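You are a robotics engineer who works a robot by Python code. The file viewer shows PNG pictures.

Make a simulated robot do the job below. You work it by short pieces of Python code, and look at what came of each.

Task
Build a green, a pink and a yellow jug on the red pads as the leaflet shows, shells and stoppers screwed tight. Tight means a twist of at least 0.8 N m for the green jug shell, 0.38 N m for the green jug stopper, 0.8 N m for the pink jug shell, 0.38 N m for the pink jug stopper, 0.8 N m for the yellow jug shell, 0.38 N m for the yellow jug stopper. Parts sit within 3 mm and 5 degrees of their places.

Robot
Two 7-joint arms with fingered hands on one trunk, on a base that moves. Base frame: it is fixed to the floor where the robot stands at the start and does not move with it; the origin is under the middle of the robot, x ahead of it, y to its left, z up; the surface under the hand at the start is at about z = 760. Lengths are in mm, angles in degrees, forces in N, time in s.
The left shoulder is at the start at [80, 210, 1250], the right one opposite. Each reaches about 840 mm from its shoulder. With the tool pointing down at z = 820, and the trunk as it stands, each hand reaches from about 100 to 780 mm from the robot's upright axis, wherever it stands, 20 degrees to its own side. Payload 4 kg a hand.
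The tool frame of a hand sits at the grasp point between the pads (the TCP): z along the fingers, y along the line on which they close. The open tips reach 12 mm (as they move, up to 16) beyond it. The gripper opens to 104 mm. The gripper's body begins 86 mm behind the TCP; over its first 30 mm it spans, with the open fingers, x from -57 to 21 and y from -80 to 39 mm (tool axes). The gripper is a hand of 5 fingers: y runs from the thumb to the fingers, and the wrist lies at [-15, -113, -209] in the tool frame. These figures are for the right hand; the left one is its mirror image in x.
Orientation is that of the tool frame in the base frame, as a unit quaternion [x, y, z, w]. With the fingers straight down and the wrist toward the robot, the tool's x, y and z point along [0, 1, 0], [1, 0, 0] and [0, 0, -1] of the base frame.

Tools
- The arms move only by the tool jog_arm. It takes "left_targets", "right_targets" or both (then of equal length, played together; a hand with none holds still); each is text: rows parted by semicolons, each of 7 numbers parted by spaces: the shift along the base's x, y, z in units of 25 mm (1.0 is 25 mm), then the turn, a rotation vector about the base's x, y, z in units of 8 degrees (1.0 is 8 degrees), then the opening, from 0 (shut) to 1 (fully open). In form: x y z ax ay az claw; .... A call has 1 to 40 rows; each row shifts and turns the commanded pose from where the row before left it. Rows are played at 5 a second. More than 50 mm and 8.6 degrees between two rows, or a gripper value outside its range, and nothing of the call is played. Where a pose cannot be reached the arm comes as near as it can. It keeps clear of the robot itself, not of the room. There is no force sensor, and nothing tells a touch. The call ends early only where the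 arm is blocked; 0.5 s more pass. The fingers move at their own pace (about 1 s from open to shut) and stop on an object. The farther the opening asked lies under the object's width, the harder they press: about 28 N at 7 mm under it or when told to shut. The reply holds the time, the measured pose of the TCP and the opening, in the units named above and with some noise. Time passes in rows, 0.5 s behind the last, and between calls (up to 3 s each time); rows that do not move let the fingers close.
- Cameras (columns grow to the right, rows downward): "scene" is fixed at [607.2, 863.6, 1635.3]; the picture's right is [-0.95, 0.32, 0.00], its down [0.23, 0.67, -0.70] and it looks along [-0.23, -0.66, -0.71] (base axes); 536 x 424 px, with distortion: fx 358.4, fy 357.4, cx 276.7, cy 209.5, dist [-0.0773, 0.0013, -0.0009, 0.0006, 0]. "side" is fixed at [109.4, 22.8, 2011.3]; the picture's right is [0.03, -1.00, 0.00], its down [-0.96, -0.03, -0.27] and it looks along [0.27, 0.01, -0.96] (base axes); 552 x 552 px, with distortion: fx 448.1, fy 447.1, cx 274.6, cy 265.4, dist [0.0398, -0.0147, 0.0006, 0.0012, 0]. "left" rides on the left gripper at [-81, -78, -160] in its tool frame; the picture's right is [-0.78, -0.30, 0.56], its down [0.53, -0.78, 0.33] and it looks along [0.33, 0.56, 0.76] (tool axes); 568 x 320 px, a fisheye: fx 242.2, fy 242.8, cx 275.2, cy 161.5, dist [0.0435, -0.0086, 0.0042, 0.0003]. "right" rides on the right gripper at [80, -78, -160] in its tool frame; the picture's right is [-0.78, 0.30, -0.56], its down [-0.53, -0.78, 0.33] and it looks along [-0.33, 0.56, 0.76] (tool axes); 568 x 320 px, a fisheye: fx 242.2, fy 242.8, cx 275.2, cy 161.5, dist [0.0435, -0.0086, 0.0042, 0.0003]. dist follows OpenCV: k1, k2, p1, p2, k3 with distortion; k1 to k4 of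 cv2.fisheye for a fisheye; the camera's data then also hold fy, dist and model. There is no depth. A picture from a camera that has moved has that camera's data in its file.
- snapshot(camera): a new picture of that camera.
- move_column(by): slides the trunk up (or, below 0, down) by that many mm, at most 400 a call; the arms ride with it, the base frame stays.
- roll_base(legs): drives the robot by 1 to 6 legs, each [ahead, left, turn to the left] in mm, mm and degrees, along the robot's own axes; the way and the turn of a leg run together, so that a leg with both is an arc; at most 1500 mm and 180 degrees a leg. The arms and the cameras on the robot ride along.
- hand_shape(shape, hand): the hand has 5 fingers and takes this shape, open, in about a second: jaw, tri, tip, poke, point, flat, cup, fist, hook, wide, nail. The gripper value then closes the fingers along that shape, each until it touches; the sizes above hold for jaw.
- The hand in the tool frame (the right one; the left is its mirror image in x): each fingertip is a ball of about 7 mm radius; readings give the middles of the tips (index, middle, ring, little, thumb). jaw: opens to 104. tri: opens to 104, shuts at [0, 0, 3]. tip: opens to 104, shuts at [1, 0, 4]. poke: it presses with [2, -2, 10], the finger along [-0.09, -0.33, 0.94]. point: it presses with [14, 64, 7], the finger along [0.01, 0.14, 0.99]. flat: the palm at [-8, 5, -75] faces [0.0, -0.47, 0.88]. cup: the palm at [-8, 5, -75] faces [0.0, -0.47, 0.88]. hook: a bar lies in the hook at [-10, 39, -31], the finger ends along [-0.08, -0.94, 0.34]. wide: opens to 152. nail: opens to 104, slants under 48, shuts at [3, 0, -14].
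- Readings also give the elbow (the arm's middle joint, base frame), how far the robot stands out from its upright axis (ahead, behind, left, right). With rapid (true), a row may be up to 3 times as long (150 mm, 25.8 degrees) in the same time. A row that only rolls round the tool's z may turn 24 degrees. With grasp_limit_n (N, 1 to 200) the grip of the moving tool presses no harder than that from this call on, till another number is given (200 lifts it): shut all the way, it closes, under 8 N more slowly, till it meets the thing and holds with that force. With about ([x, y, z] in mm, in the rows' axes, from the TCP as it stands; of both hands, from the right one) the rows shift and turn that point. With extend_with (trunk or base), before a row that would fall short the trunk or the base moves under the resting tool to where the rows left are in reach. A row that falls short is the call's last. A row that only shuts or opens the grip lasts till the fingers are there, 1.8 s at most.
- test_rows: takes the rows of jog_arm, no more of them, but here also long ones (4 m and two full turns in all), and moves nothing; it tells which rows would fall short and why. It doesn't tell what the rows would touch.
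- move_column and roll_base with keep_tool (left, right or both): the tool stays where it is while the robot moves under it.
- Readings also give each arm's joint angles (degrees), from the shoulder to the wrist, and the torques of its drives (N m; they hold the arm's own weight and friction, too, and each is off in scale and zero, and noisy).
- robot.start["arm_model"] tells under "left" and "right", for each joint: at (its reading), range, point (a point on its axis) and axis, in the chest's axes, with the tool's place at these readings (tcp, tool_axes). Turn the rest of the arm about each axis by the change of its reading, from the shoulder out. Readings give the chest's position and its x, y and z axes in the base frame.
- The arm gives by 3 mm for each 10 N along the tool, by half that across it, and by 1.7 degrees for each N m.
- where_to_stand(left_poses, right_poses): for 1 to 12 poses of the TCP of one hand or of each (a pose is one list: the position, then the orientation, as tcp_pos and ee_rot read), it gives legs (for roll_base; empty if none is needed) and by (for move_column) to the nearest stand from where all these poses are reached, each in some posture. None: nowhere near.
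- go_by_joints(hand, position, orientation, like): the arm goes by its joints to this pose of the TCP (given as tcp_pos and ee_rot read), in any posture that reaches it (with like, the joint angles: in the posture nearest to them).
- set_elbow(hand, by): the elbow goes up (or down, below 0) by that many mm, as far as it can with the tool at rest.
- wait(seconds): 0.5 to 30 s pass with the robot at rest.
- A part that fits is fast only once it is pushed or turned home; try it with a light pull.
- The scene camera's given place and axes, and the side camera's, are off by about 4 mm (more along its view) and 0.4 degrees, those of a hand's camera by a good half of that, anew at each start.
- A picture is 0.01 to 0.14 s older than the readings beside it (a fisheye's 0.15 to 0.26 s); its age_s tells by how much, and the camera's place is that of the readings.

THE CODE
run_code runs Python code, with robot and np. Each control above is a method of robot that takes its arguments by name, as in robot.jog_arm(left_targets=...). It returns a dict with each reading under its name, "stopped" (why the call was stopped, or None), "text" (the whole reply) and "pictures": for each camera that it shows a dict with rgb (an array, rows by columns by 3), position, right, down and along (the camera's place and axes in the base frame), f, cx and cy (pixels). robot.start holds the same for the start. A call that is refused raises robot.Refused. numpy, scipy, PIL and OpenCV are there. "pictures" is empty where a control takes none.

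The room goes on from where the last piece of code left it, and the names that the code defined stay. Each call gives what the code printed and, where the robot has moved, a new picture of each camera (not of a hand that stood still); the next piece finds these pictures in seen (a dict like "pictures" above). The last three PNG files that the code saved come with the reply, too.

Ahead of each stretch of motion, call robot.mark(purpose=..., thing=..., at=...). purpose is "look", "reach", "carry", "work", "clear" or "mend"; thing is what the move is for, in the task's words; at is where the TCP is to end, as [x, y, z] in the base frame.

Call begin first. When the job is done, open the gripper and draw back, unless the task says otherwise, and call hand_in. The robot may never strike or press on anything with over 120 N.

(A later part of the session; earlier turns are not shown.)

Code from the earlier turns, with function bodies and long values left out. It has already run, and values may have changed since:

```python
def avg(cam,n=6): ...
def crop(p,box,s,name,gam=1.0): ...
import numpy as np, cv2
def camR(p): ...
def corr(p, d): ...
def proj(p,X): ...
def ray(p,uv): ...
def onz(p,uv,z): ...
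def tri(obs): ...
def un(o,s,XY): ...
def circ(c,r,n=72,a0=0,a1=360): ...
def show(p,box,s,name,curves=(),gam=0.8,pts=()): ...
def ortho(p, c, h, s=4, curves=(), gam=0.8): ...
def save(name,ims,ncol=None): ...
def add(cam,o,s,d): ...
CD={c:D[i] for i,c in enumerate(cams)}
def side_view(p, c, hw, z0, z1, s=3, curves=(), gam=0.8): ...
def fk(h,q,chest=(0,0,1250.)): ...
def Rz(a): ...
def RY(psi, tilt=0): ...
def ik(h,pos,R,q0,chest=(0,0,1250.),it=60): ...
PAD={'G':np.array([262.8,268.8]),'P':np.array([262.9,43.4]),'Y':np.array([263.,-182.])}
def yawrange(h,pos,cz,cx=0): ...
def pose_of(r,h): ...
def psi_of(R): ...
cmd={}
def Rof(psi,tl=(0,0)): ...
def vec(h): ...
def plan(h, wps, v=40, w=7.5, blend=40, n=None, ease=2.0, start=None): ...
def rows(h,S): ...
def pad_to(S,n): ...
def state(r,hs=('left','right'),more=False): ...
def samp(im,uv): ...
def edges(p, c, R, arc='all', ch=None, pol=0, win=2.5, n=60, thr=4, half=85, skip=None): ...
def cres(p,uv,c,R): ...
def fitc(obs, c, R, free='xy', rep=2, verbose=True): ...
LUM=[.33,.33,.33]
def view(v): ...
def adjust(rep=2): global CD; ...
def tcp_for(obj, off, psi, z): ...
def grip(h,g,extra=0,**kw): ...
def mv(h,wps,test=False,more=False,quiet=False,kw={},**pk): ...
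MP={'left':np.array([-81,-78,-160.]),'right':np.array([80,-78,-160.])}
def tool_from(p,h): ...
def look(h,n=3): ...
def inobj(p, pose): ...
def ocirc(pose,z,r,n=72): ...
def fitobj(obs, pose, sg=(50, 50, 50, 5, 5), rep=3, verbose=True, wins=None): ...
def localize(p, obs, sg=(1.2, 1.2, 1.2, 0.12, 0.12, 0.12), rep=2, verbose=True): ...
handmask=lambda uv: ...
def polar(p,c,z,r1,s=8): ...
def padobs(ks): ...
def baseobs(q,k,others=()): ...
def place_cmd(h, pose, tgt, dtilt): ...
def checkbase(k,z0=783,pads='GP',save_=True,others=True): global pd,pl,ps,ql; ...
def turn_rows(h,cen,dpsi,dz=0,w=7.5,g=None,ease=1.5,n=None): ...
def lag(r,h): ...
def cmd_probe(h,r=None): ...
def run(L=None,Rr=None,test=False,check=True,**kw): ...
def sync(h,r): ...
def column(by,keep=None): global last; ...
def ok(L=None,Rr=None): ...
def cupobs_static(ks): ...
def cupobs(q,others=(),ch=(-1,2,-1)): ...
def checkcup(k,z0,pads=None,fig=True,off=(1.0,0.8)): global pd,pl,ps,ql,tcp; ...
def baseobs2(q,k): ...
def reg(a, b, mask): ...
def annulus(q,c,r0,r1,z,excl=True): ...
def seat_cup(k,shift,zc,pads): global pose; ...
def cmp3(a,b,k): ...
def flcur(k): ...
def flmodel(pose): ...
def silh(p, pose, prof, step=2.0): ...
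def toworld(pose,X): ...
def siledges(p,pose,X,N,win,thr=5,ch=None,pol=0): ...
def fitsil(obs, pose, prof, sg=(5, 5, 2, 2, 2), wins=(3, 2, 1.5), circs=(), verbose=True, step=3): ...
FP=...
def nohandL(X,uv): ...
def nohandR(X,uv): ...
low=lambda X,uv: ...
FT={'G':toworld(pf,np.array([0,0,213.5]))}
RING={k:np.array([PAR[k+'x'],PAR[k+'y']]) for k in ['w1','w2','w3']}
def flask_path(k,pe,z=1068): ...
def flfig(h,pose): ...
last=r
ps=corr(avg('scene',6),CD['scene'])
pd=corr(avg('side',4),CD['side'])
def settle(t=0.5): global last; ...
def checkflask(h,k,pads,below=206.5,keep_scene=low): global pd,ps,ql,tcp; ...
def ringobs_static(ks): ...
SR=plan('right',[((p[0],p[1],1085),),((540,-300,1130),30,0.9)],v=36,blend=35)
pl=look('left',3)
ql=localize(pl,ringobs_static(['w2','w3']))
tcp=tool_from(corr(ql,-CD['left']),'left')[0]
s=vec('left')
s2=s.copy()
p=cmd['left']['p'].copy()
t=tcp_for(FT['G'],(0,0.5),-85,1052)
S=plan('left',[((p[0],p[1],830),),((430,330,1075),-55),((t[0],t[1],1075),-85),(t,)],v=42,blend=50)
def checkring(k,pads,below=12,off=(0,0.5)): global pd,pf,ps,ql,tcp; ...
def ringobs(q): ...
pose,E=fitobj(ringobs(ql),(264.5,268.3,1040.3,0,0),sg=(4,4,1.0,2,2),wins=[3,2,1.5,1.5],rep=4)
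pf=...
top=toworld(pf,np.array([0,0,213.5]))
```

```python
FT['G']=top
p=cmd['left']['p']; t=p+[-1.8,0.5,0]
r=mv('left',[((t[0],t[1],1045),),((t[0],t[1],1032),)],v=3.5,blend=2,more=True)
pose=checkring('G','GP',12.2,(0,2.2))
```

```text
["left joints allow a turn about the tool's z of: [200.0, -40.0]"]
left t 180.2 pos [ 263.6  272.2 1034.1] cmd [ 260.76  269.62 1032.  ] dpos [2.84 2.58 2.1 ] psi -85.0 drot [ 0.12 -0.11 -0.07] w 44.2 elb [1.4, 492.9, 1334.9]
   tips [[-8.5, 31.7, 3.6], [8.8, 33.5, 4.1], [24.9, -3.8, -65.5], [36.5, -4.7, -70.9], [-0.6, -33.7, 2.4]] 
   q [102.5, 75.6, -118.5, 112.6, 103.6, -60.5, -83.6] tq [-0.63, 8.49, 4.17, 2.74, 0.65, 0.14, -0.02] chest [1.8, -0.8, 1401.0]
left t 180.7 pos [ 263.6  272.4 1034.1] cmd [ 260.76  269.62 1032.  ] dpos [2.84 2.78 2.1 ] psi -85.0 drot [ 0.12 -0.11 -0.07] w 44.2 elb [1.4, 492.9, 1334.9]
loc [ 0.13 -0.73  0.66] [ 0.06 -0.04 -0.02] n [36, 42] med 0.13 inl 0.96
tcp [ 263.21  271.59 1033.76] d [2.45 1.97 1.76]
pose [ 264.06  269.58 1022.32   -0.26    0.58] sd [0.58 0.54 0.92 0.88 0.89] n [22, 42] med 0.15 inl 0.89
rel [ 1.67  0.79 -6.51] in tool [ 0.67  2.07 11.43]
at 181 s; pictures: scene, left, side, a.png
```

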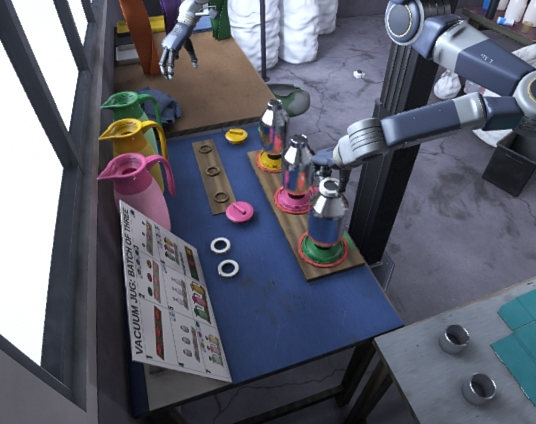

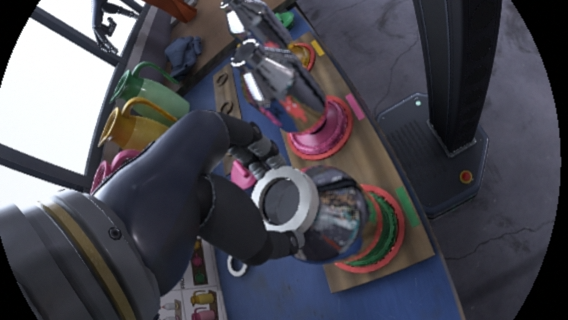

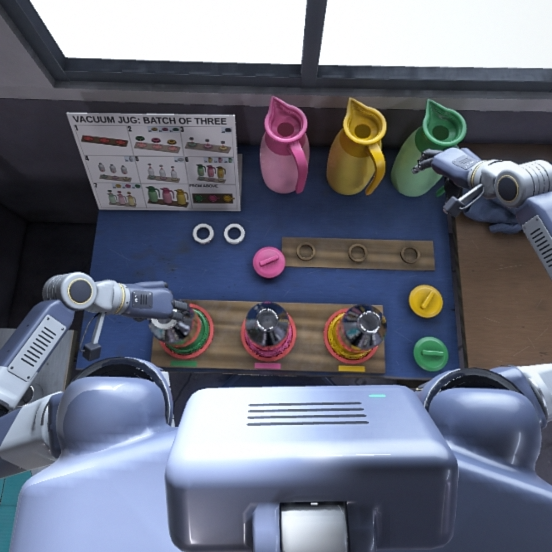

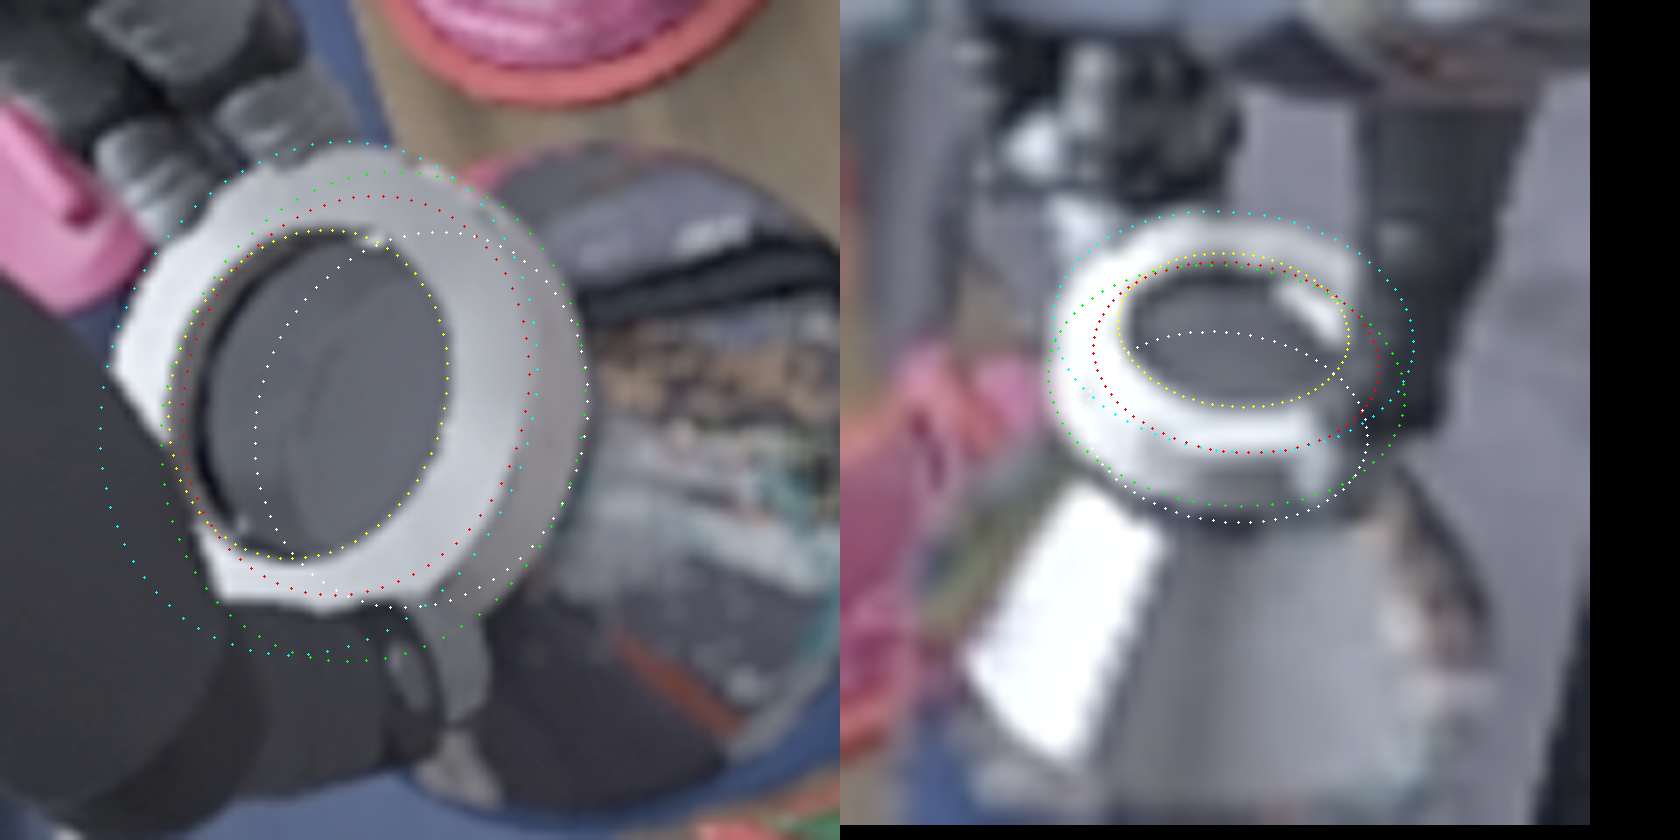

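```python
robot.mark(purpose="work",thing="white ring for the green jug",at=[262,270,1032])
p=cmd['left']['p']
r=mv('left',[(p+[-0.5,-0.3,-4],)],v=2,more=True)
pose=checkring('G','GP',11.5,(0.3,2.2))
```

```text
["left joints allow a turn about the tool's z of: [200.0, -40.0]"]
left t 181.9 pos [ 262.4  270.1 1029.2] cmd [ 260.26  269.32 1028.  ] dpos [2.14 0.78 1.2 ] psi -85.0 drot [ 0.01 -0.23 -0.07] w 44.1 elb [-3.7, 491.2, 1334.6]
   tips [[-8.5, 31.7, 3.6], [8.8, 33.5, 4.1], [24.9, -3.8, -65.5], [36.5, -4.7, -70.9], [0.7, -34.2, 3.1]] 
   q [102.5, 75.1, -119.0, 112.4, 103.2, -60.2, -83.8] tq [-0.82, 7.97, 3.48, 1.61, 0.37, 0.1, -0.11] chest [1.5, -1.1, 1401.0]
left t 182.4 pos [ 262.6  269.9 1029.1] cmd [ 260.26  269.32 1028.  ] dpos [2.34 0.58 1.1 ] psi -85.0 drot [ 0.01 -0.23 -0.07] w 44.1 elb [0.7, 492.3, 1333.2]
loc [1.3  0.57 0.54] [-0.04 -0.07  0.05] n [36, 43] med 0.13 inl 0.95
tcp [ 262.88  270.26 1030.64] d [2.62 0.95 2.64]
pose [ 263.18  268.39 1019.74   -0.31    0.57] sd [0.6  0.54 0.94 0.89 0.93] n [20, 42] med 0.26 inl 0.84
rel [ 0.79 -0.41 -9.1 ] in tool [ 0.13  1.89 10.9 ]
at 182 s; pictures: scene, left, side, a.png
```

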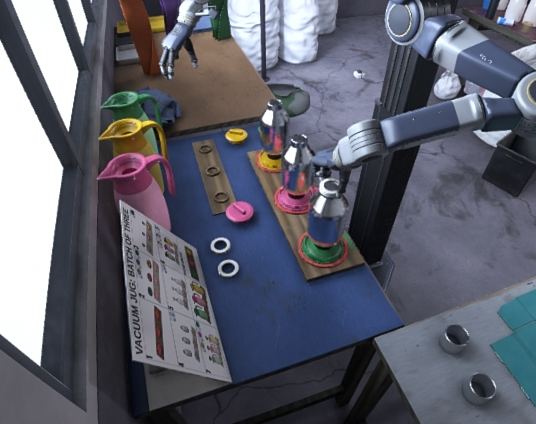

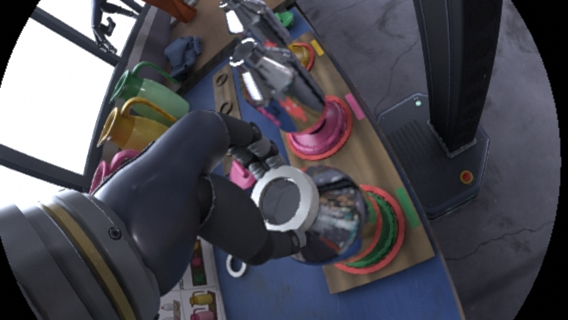

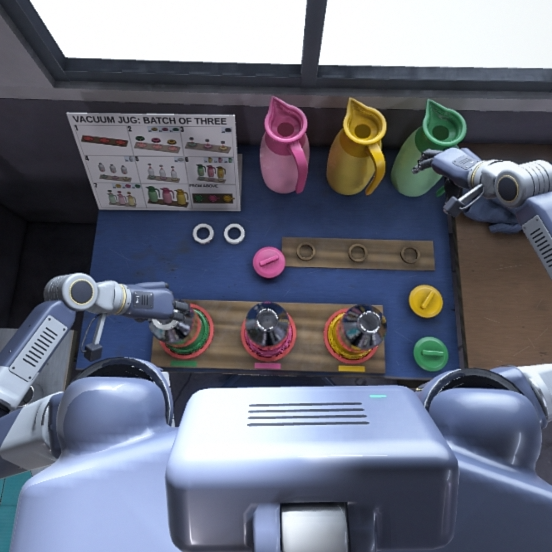

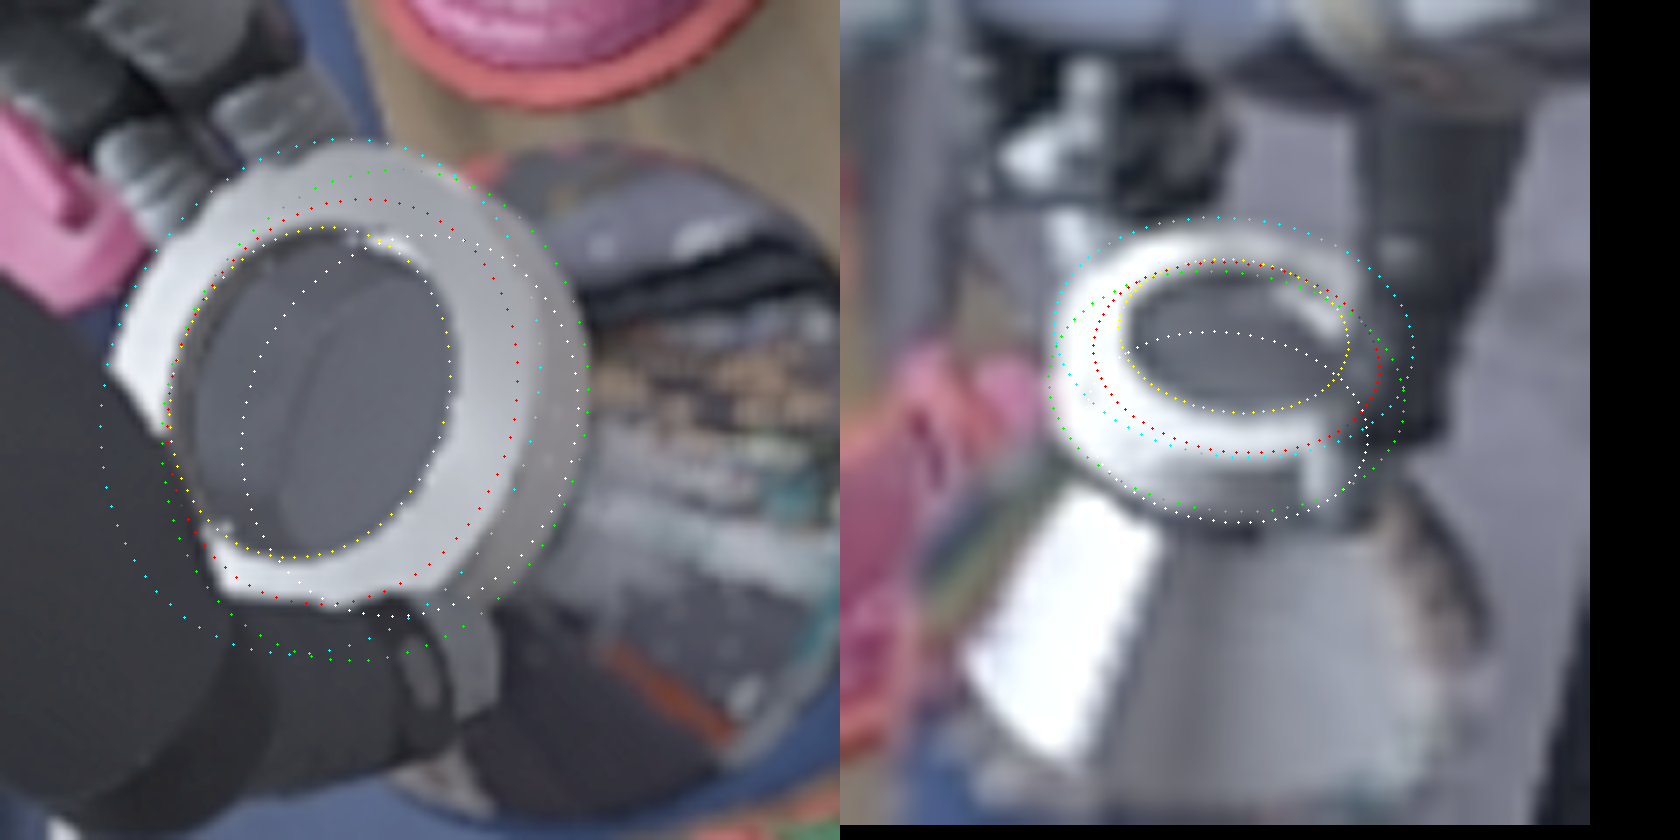

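```python
p=cmd['left']['p']
r=mv('left',[(p+[0,0,-4],)],v=2,more=True)
pose=checkring('G','GP',11,(0.3,2.0))
```

```text
["left joints allow a turn about the tool's z of: [200.0, -40.0]"]
left t 183.5 pos [ 262.9  268.1 1030. ] cmd [ 260.26  269.32 1024.  ] dpos [ 2.64 -1.22  6.  ] psi -85.0 drot [ 0.01 -0.23 -0.07] w 44.2 elb [-1.3, 490.6, 1330.8]
   tips [[-8.5, 31.7, 3.6], [9.0, 32.5, 4.1], [24.9, -3.8, -65.5], [36.5, -4.7, -70.9], [-0.8, -33.6, 2.4]] 
   q [102.3, 74.8, -119.1, 112.2, 103.0, -60.1, -83.7] tq [-0.98, 8.34, 1.85, 0.78, -0.34, 0.25, -0.09] chest [0.8, -1.3, 1400.5]
left t 184.0 pos [ 263.   268.1 1030. ] cmd [ 260.26  269.32 1024.  ] dpos [ 2.74 -1.22  6.  ] psi -85.0 drot [ 0.01 -0.23 -0.07] w 44.2 elb [-1.3, 490.6, 1330.8]
loc [-0.2   0.8   0.76] [-0.01  0.03  0.02] n [36, 42] med 0.13 inl 1.00
tcp [ 263.48  269.35 1029.32] d [3.23 0.04 5.32]
pose [ 263.84  267.58 1019.01   -0.37   -0.34] sd [0.6  0.56 0.95 0.93 0.93] n [19, 39] med 0.25 inl 0.95
rel [ 1.45 -1.22 -9.82] in tool [ 0.2   1.8  10.31]
at 184 s; pictures: scene, side, a.png
```

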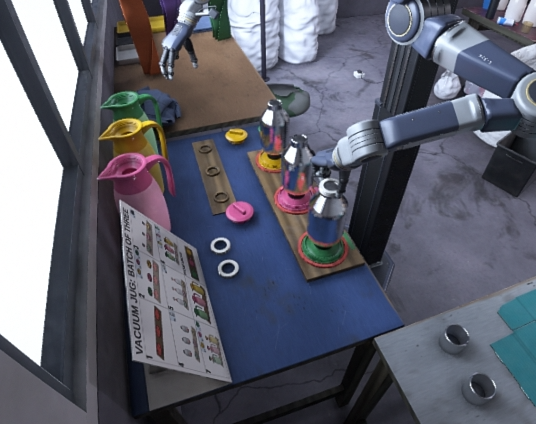

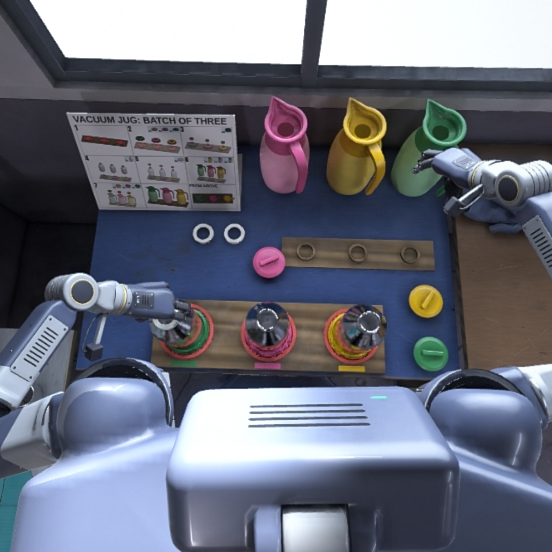

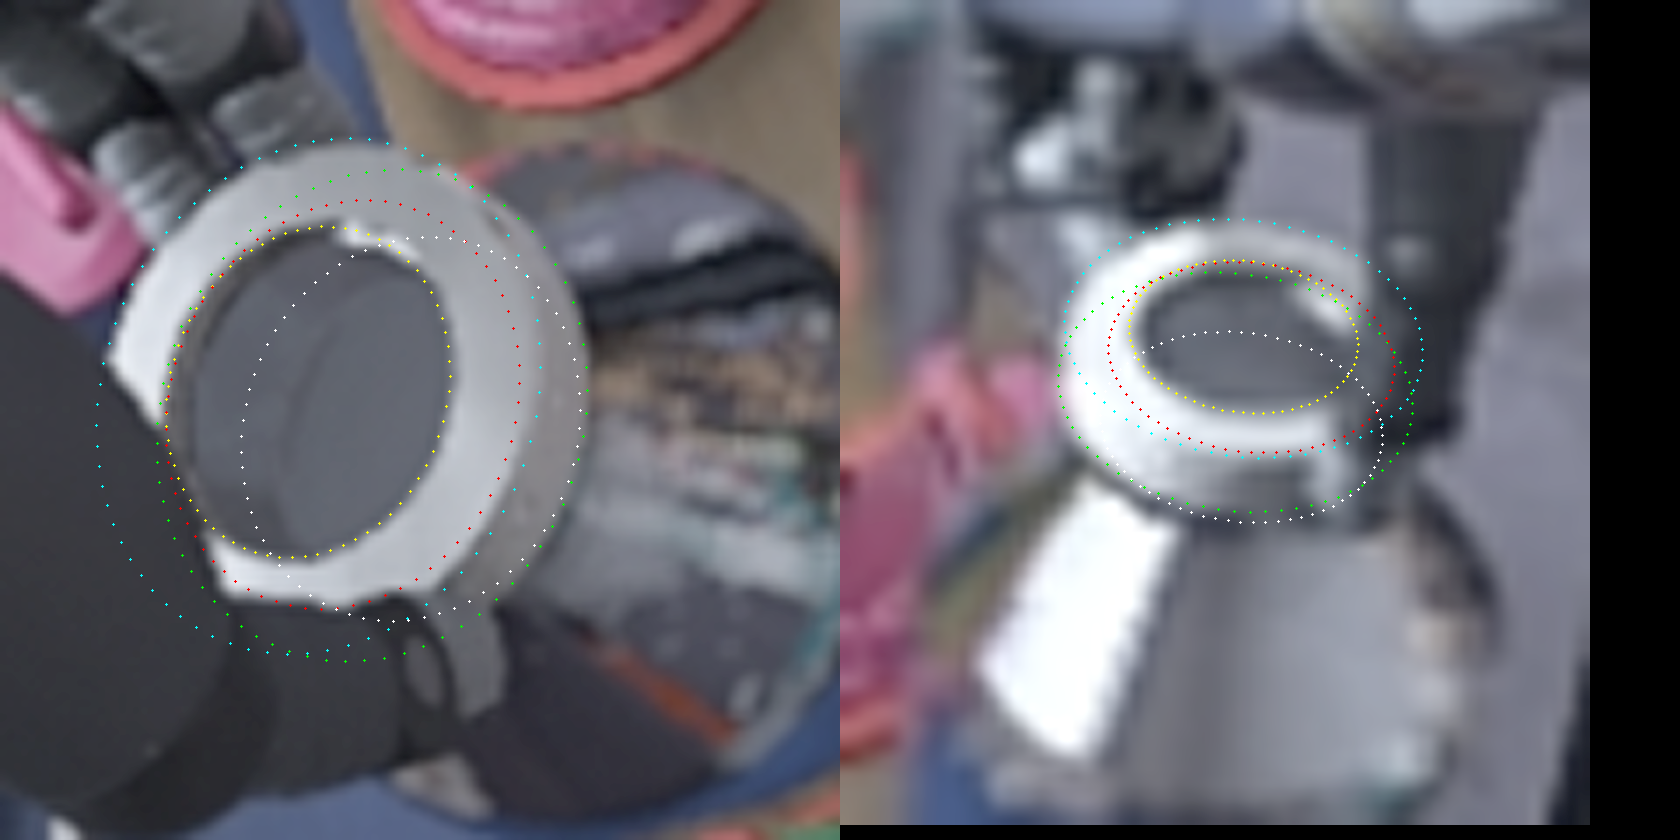

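```python
OBS={}  # name -> (centre xy, profile (z,r) ascending)
FLW=np.array([(786,75),(800,64),(830,45),(863,53),(962,53),(1010,26),(1019,30),(1032,30)])
for k in PAD: OBS[k]=(PAD[k],FLW)
def body_dist(X,c,prof):
    rr=np.hypot(X[:,0]-c[0],X[:,1]-c[1]); zs=np.arange(prof[0,0],prof[-1,0]+.1,2); rs=np.interp(zs,prof[:,0],prof[:,1])
    return np.hypot(np.maximum(rr[:,None]-rs[None],0),X[:,2][:,None]-zs[None]).min(1)
def clearance(h,q,chest):
    p,R,pts,ax=fk(h,q,np.array(chest)); S,E,W=pts[1],pts[3],pts[5]; u=np.linspace(0,1,30)[:,None]
    camp=p+R@MP[h]
    parts={'upper':(S+(E-S)*u,52),'elbow':(E[None],68),'fore':(E+(W-E)*u,43),'wrist':(W[None],52),'cam':(camp[None],28)}
    out={}
    for n,(X,rad) in parts.items():
        d={k:body_dist(X,c,pf).min()-rad for k,(c,pf) in OBS.items()}; k=min(d,key=d.get); out[n]='%s %.0f'%(k,d[k])
    return out,E
def predict(h,S,r=None):
    r=r or last; q=np.array(r[h+'_joint angles']); ch=np.array(r['chest position'])
    print('now',*clearance(h,q,ch))
    for s in S: q,e=ik(h,s[:3],Rof(s[3],s[5:7]),q,ch)
    print('end',*clearance(h,q,ch),'err %.4f'%e,q)
robot.mark(purpose="clear",thing="white ring for the green jug",at=[262,269,1075])
s=vec('left'); s[:3]+=[-0.5,0.7,4.5]; s2=s.copy(); s2[4]=0.78
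r=run(np.array([s,s2]))
cmd['left']['p']=cmd['left']['p']+[2,1.5,0.5]
p=cmd['left']['p'].copy()
t=tcp_for(RING['w2'],(0.3,1),-38,830)
robot.mark(purpose="reach",thing="white ring for the pink jug",at=[float(t[0]),float(t[1]),773])
S=plan('left',[((p[0],p[1],1080),),((470,265,1060),-55),((t[0],t[1],900),-38),(t,)],v=42,blend=40)
r=run(S,more=True); settle()
predict('left',plan('left',[((t[0],t[1],773),)],v=10))
pl=look('left',3); ql=localize(pl,ringobs_static(['w2','w3'])); tcp=tool_from(corr(ql,-CD['left']),'left')[0]; print('left',tcp,tcp-cmd['left']['p'])
```

```text
["left joints allow a turn about the tool's z of: [200.0, -40.0]"]
left t 185.7 pos [ 262.3  271.4 1030.4] cmd [ 259.76  270.02 1028.5 ] dpos [2.54 1.38 1.9 ] psi -85.0 drot [ 0.12 -0.11 -0.07] w 82.2 elb [-1.4, 490.8, 1332.3]
["left joints allow a turn about the tool's z of: [30.0, 0.0]"]
left t 189.1 pos [550.2 245.9 832.2] cmd [548.7  245.71 830.  ] dpos [1.5  0.19 2.2 ] psi -38.0 drot [ 0.15 -0.05 -0.05] w 82.1 elb [220.6, 390.2, 1203.5]
   tips [[-9.1, 48.4, 4.3], [8.3, 48.0, 3.6], [24.9, -7.1, -54.0], [37.6, -8.0, -62.0], [0.7, -49.0, 2.8]] 
   q [46.8, 48.6, -100.1, 44.8, 101.0, -27.2, -57.6] tq [-0.33, 12.58, 3.38, 2.97, 0.23, 0.62, 0.04] chest [3.3, -1.3, 1398.2]
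now {'upper': 'G 144', 'elbow': 'G 128', 'fore': 'G 84', 'wrist': 'G 128', 'cam': 'G 103'} [ 222.08  386.35 1203.6 ]
end {'upper': 'G 94', 'elbow': 'G 78', 'fore': 'G 45', 'wrist': 'G 111', 'cam': 'G 98'} [ 236.22  330.36 1173.27] err 0.0003 [ 32.67  41.62 -82.31  21.6  114.48 -30.08 -84.2 ]
loc [-0.51  0.42  0.58] [-0.01  0.01  0.03] n [36, 24, 36, 24] med 0.28 inl 0.84
left [549.14 245.82 831.97] [0.44 0.1  1.97]
at 190 s; pictures: scene, left, side
```

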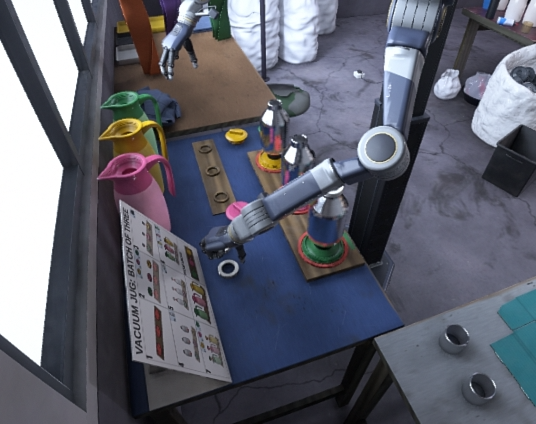

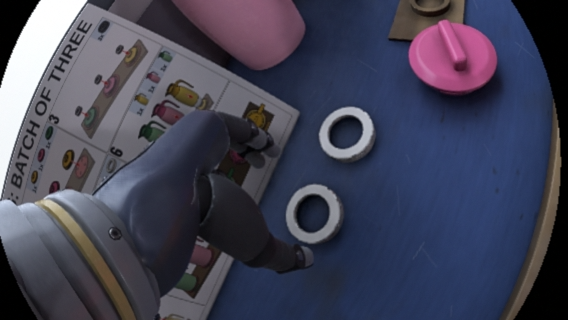

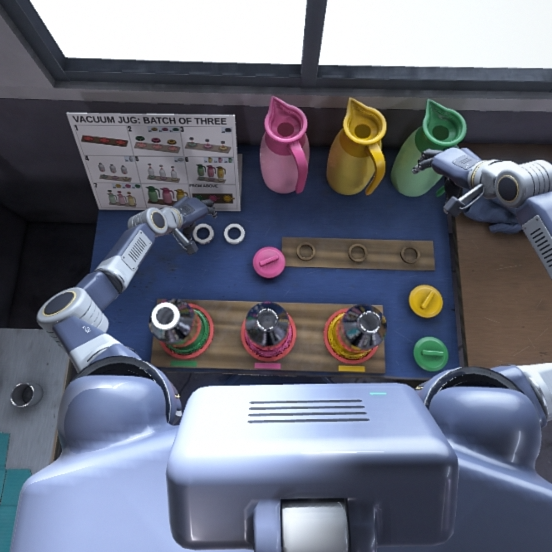

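```python
def pick_ring(k,others):
    global tcp
    psi=cmd['left']['psi']; p=cmd['left']['p']; d=tcp-p
    t=tcp_for(RING[k],(0.3,1.2),psi,773.8)-d
    S=plan('left',[((t[0],t[1],t[2]+15),None,0.77),(t,None,0.76)],v=14,blend=6,ease=1.5)
    r=run(np.r_[S,S[-1:]],more=True); print(clearance('left',r['left_joint angles'],r['chest position']))
    pl=look('left',3); q=localize(pl,ringobs_static(others)) if others else pl
    tc=tool_from(corr(q,-CD['left']),'left')[0]
    pose,E=fitobj(ringobs(q),(*RING[k],761,0,0),sg=(4,4,1,.3,.3),wins=[4,2.5,1.5]); o=RY(psi).T@(pose[:3]-tc); print('in tool',o)
    return o
def close_ring(o):
    e=RY(cmd['left']['psi'])@(o-[0.2,1.2,12.4]); e=np.clip(e,-4,4); print('corr',e)
    s=vec('left'); s[:3]+=e; s[4]=0.72; s2=s.copy(); s2[4]=0.35
    return run(np.array([s,s2]),more=True)
o=pick_ring('w2',['w3'])
r=close_ring(o)
p=cmd['left']['p'].copy()
def ring_path(k,pe,via):
    t=tcp_for(FT[k],(0,2),pe,1050)
    return plan('left',[((p[0],p[1],830),),via,((t[0],t[1],1080),pe),(t,)],v=42,blend=50),t
for pe in (-70,-85,-100):
    S,t=ring_path('P',pe,((470,170,1080),-60)); print(pe,end=' '); run(np.r_[S,plan('left',[((t[0],t[1],1025),)],start=S[-1])],test=True)
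```

```text
["left joints allow a turn about the tool's z of: [10.0, -10.0]"]
left t 192.0 pos [549.3 246.  772.2] cmd [548.1  245.73 771.83] dpos [1.2  0.27 0.37] psi -38.0 drot [ 0.15 -0.05 -0.05] w 79.6 elb [230.6, 332.1, 1171.1]
   tips [[-8.8, 46.4, 3.8], [7.7, 47.3, 4.3], [24.9, -7.1, -54.0], [37.6, -8.0, -62.0], [-1.2, -47.5, 3.3]] 
   q [33.4, 41.2, -81.5, 22.8, 112.0, -29.7, -83.2] tq [-0.83, 12.6, 2.02, 2.93, 0.38, 0.13, 0.01] chest [3.3, -1.4, 1398.2]
({'upper': 'G 93', 'elbow': 'G 77', 'fore': 'G 43', 'wrist': 'G 109', 'cam': 'G 98'}, array([ 233.11,  331.15, 1171.63]))
loc [-1.03 -0.93  0.38] [0.03 0.04 0.  ] n [36, 24] med 0.27 inl 0.73
pose [549.59 244.98 762.    -0.    -0.12] sd [0.48 0.16 0.69 0.29 0.28] n [21, 41] med 0.24 inl 0.74
in tool [0.11 2.29 9.98]
corr [ 0.8  -0.74  2.42]
["left joints allow a turn about the tool's z of: [10.0, -10.0]"]
left t 193.5 pos [550.7 245.4 778.6] cmd [548.9  244.99 774.25] dpos [1.8  0.41 4.35] psi -38.0 drot [0.31 0.15 0.05] w 46.7 elb [231.6, 337.0, 1175.4]
   tips [[-9.5, 35.5, 4.2], [8.9, 36.0, 3.0], [24.9, -7.2, -61.3], [36.3, -8.1, -67.2], [-1.0, -29.4, 3.3]] 
   q [34.1, 41.8, -82.9, 24.4, 110.7, -29.5, -80.5] tq [-1.3, 10.11, 0.92, 1.34, 0.1, 0.2, -0.01] chest [1.8, -1.2, 1399.9]
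-70 18 rows: every row is in reach
-85 18 rows: every row is in reach
-100 18 rows: every row is in reach
at 193 s; pictures: scene, left, side
```

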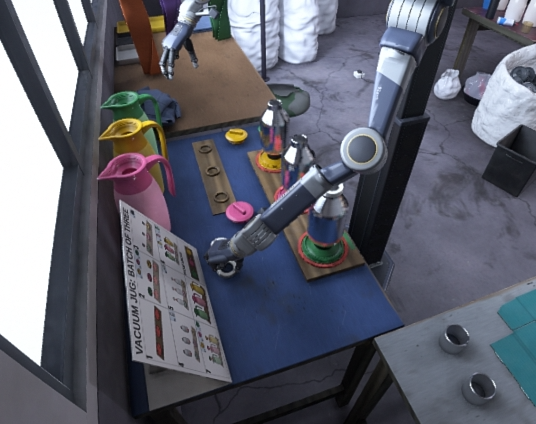

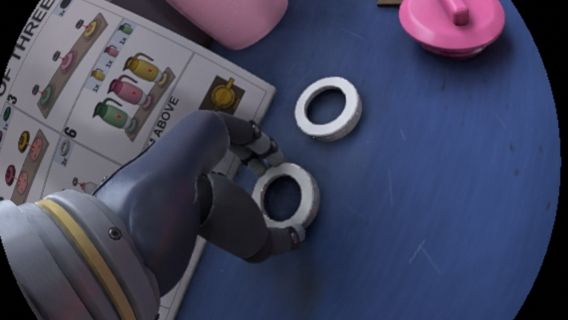

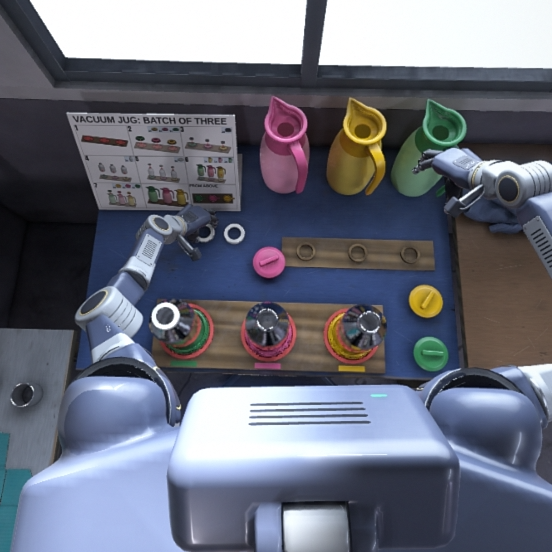

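```python
state(settle(),['left'],True); pl=look('left',3); q=localize(pl,ringobs_static(['w3'])); tc=tool_from(corr(q,-CD['left']),'left')[0]; print(tc)
pose,E=fitobj(ringobs(q),(*RING['w2'],761,0,0),sg=(4,4,1,2,2),wins=[4,2.5,1.5]); print('in tool',RY(-38).T@(pose[:3]-tc))
show(q,(220,110,370,270),6,'a.png',[ocirc(pose,12.3,29.3),ocirc(pose,12.3,19.7),ocirc(pose,0,29.5)],0.7)
```

```text
left t 194.0 pos [550.9 245.5 778.5] cmd [548.9  244.99 774.25] dpos [2.   0.51 4.25] psi -38.0 drot [0.41 0.2  0.05] w 46.6 elb [232.7, 336.1, 1174.9]
   tips [[-9.5, 35.5, 4.2], [8.9, 36.0, 3.0], [24.8, -6.0, -63.9], [35.6, -6.7, -69.4], [-1.0, -29.4, 3.3]] 
   q [34.0, 41.9, -83.0, 24.3, 110.6, -29.6, -80.2] tq [-1.16, 9.93, 1.29, 1.55, 0.11, 0.28, -0.08] chest [2.1, -1.1, 1399.8]
loc [-0.77  0.76  0.76] [ 0.   -0.   -0.01] n [36, 24] med 0.30 inl 0.83
[550.02 245.53 777.94]
pose [552.05 241.46 761.49  -0.53   3.2 ] sd [0.61 0.27 0.78 0.96 0.71] n [25, 41] med 0.27 inl 0.73
in tool [-1.96  4.1  16.45]
at 194 s; pictures: scene, side, a.png
```

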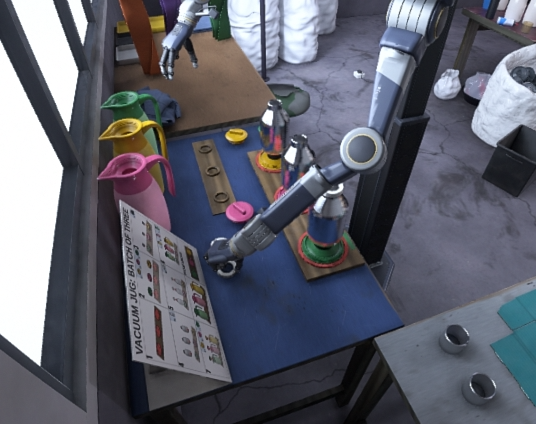

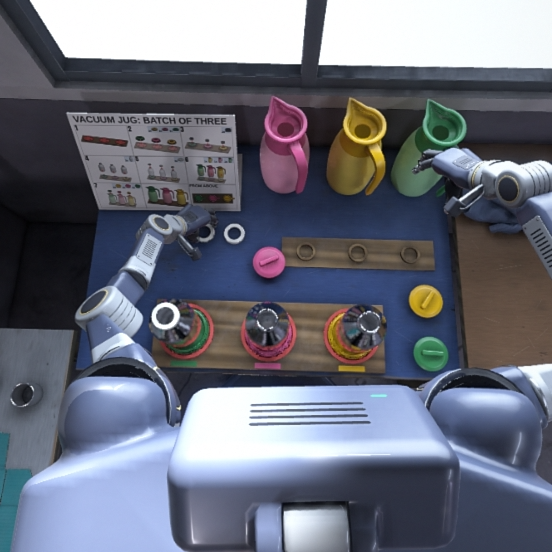

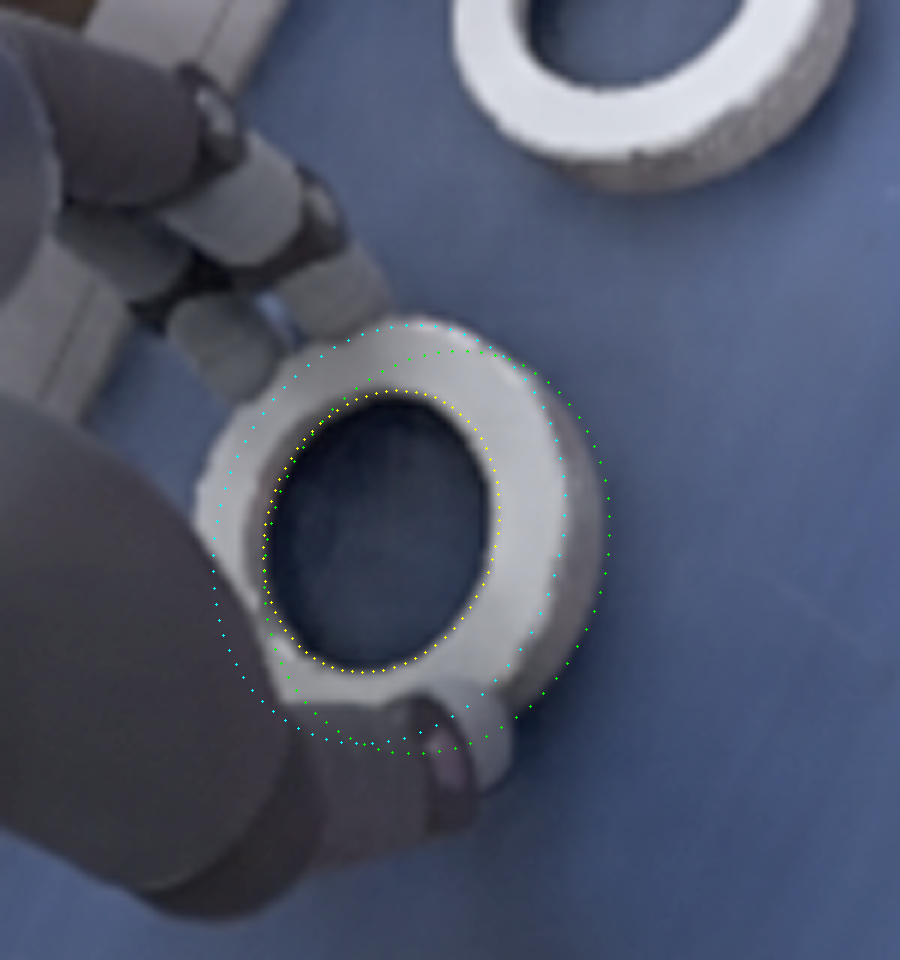

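```python
robot.mark(purpose="mend",thing="white ring for the pink jug",at=[550,243,772])
s0=vec('left'); s0[4]=0.77
s1=s0.copy(); s1[:3]+=RY(-38)@np.array([-1.8,2.2,0]); s1[2]=771.2; s1[4]=0.75
s2=s1.copy(); s2[4]=0.35
r=run(np.array([s0,s1,s1,s1,s2]),more=True)
state(settle(),['left']); pl=look('left',3); q=localize(pl,ringobs_static(['w3'])); tc=tool_from(corr(q,-CD['left']),'left')[0]; print(tc)
pose,E=fitobj(ringobs(q),(551,242,761,0,0),sg=(4,4,1,2,2),wins=[4,2.5,1.5]); print('in tool',RY(-38).T@(pose[:3]-tc))
```

```text
["left joints allow a turn about the tool's z of: [10.0, -10.0]"]
left t 196.9 pos [551.2 243.6 772.8] cmd [549.52 242.22 771.2 ] dpos [1.68 1.38 1.6 ] psi -38.0 drot [ 0.15 -0.05 -0.05] w 46.6 elb [235.3, 332.0, 1171.4]
   tips [[-7.4, 33.1, 3.6], [10.3, 34.7, 4.4], [25.4, -7.1, -59.7], [36.0, -8.3, -66.5], [-1.1, -32.7, 3.3]] 
   q [32.7, 41.2, -81.3, 22.6, 111.8, -29.5, -82.6] tq [-0.59, 12.49, 1.98, 3.07, 0.38, 0.14, 0.04] chest [2.6, -1.1, 1400.9]
left t 197.4 pos [551.2 243.6 772.9] cmd [549.52 242.22 771.2 ] dpos [1.68 1.38 1.7 ] psi -38.0 drot [ 0.15 -0.05 -0.05] w 45.3 elb [235.3, 332.0, 1171.4]
loc [-1.19  0.27 -0.54] [-0.02  0.04  0.01] n [36, 24] med 0.33 inl 0.77
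[549.47 243.05 772.46]
pose [553.17 242.84 761.28  -0.6   -0.88] sd [0.66 0.31 0.82 1.19 0.75] n [20, 40] med 0.19 inl 0.77
in tool [ 2.11  3.05 11.19]
at 197 s; pictures: scene, left, side
```

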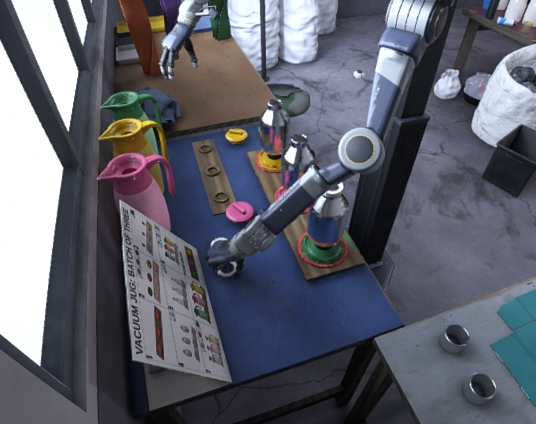

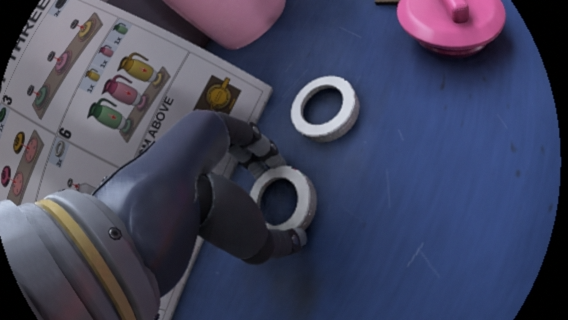

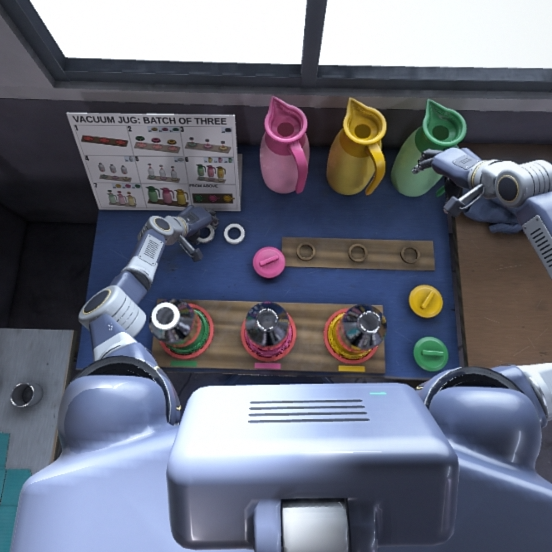

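```python
import inspect
p=cmd['left']['p'].copy(); S,t=ring_path('P',-85,((470,170,1080),-60))
print(S.round(1))
robot.mark(purpose='carry',thing='white ring for the pink jug',at=[float(t[0]),float(t[1]),1030.])
r=run(S,more=True)
pose=checkring('P','PY',11.5,(1.5,2.5))
```

```text
[[ 549.5  242.2  781.6  -38.     0.4    0.     0. ]
 [ 549.   241.7  812.6  -38.2    0.4    0.     0. ]
 [ 541.6  235.   852.8  -40.2    0.4    0.     0. ]
 [ 530.1  224.5  891.2  -43.4    0.4    0.     0. ]
 [ 517.9  213.5  929.3  -46.7    0.4    0.     0. ]
 [ 505.8  202.5  967.4  -50.1    0.4    0.     0. ]
 [ 493.7  191.5 1005.5  -53.4    0.4    0.     0. ]
 [ 481.1  180.3 1043.4  -56.8    0.4    0.     0. ]
 [ 457.6  163.4 1072.2  -61.1    0.4    0.     0. ]
 [ 423.3  142.2 1080.   -65.6    0.4    0.     0. ]
 [ 387.7  121.  1080.   -69.9    0.4    0.     0. ]
 [ 352.1   99.8 1080.   -74.2    0.4    0.     0. ]
 [ 316.4   78.6 1080.   -78.6    0.4    0.     0. ]
 [ 280.9   57.5 1078.1  -82.8    0.4    0.     0. ]
 [ 263.1   46.9 1060.4  -85.     0.4    0.     0. ]
 [ 263.1   46.9 1050.   -85.     0.4    0.     0. ]]
["left joints allow a turn about the tool's z of: [210.0, -100.0]"]
left t 201.1 pos [ 263.8   48.1 1052.3] cmd [ 263.08   46.86 1050.  ] dpos [0.72 1.24 2.3 ] psi -85.0 drot [0.22 0.12 0.04] w 44.6 elb [235.1, 452.4, 1321.5]
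   tips [[-8.4, 31.9, 3.8], [7.8, 33.3, 3.9], [25.0, -3.8, -64.9], [37.1, -6.8, -70.1], [0.3, -33.5, 3.4]] 
   q [54.4, 72.1, -121.9, 126.0, 59.7, -40.2, -6.2] tq [-0.25, 7.59, 3.87, 3.74, 0.15, 0.92, -0.05] chest [2.4, 0.1, 1399.3]
left t 201.6 pos [ 263.9   47.9 1052.5] cmd [ 263.08   46.86 1050.  ] dpos [0.82 1.04 2.5 ] psi -85.0 drot [0.11 0.12 0.04] w 44.6 elb [235.1, 452.4, 1321.5]
loc [-1.22  0.29 -0.38] [0.01 0.12 0.  ] n [35, 42] med 0.12 inl 1.00
tcp [ 263.47   46.74 1050.55] d [ 0.39 -0.11  0.55]
pose [ 265.88   44.14 1039.86   -0.81    0.66] sd [0.55 0.55 0.9  0.88 0.92] n [21, 40] med 0.23 inl 0.98
rel [ 2.62 -0.73 10.76] in tool [ 2.17  2.81 10.68]
at 202 s; pictures: scene, left, side, a.png
```

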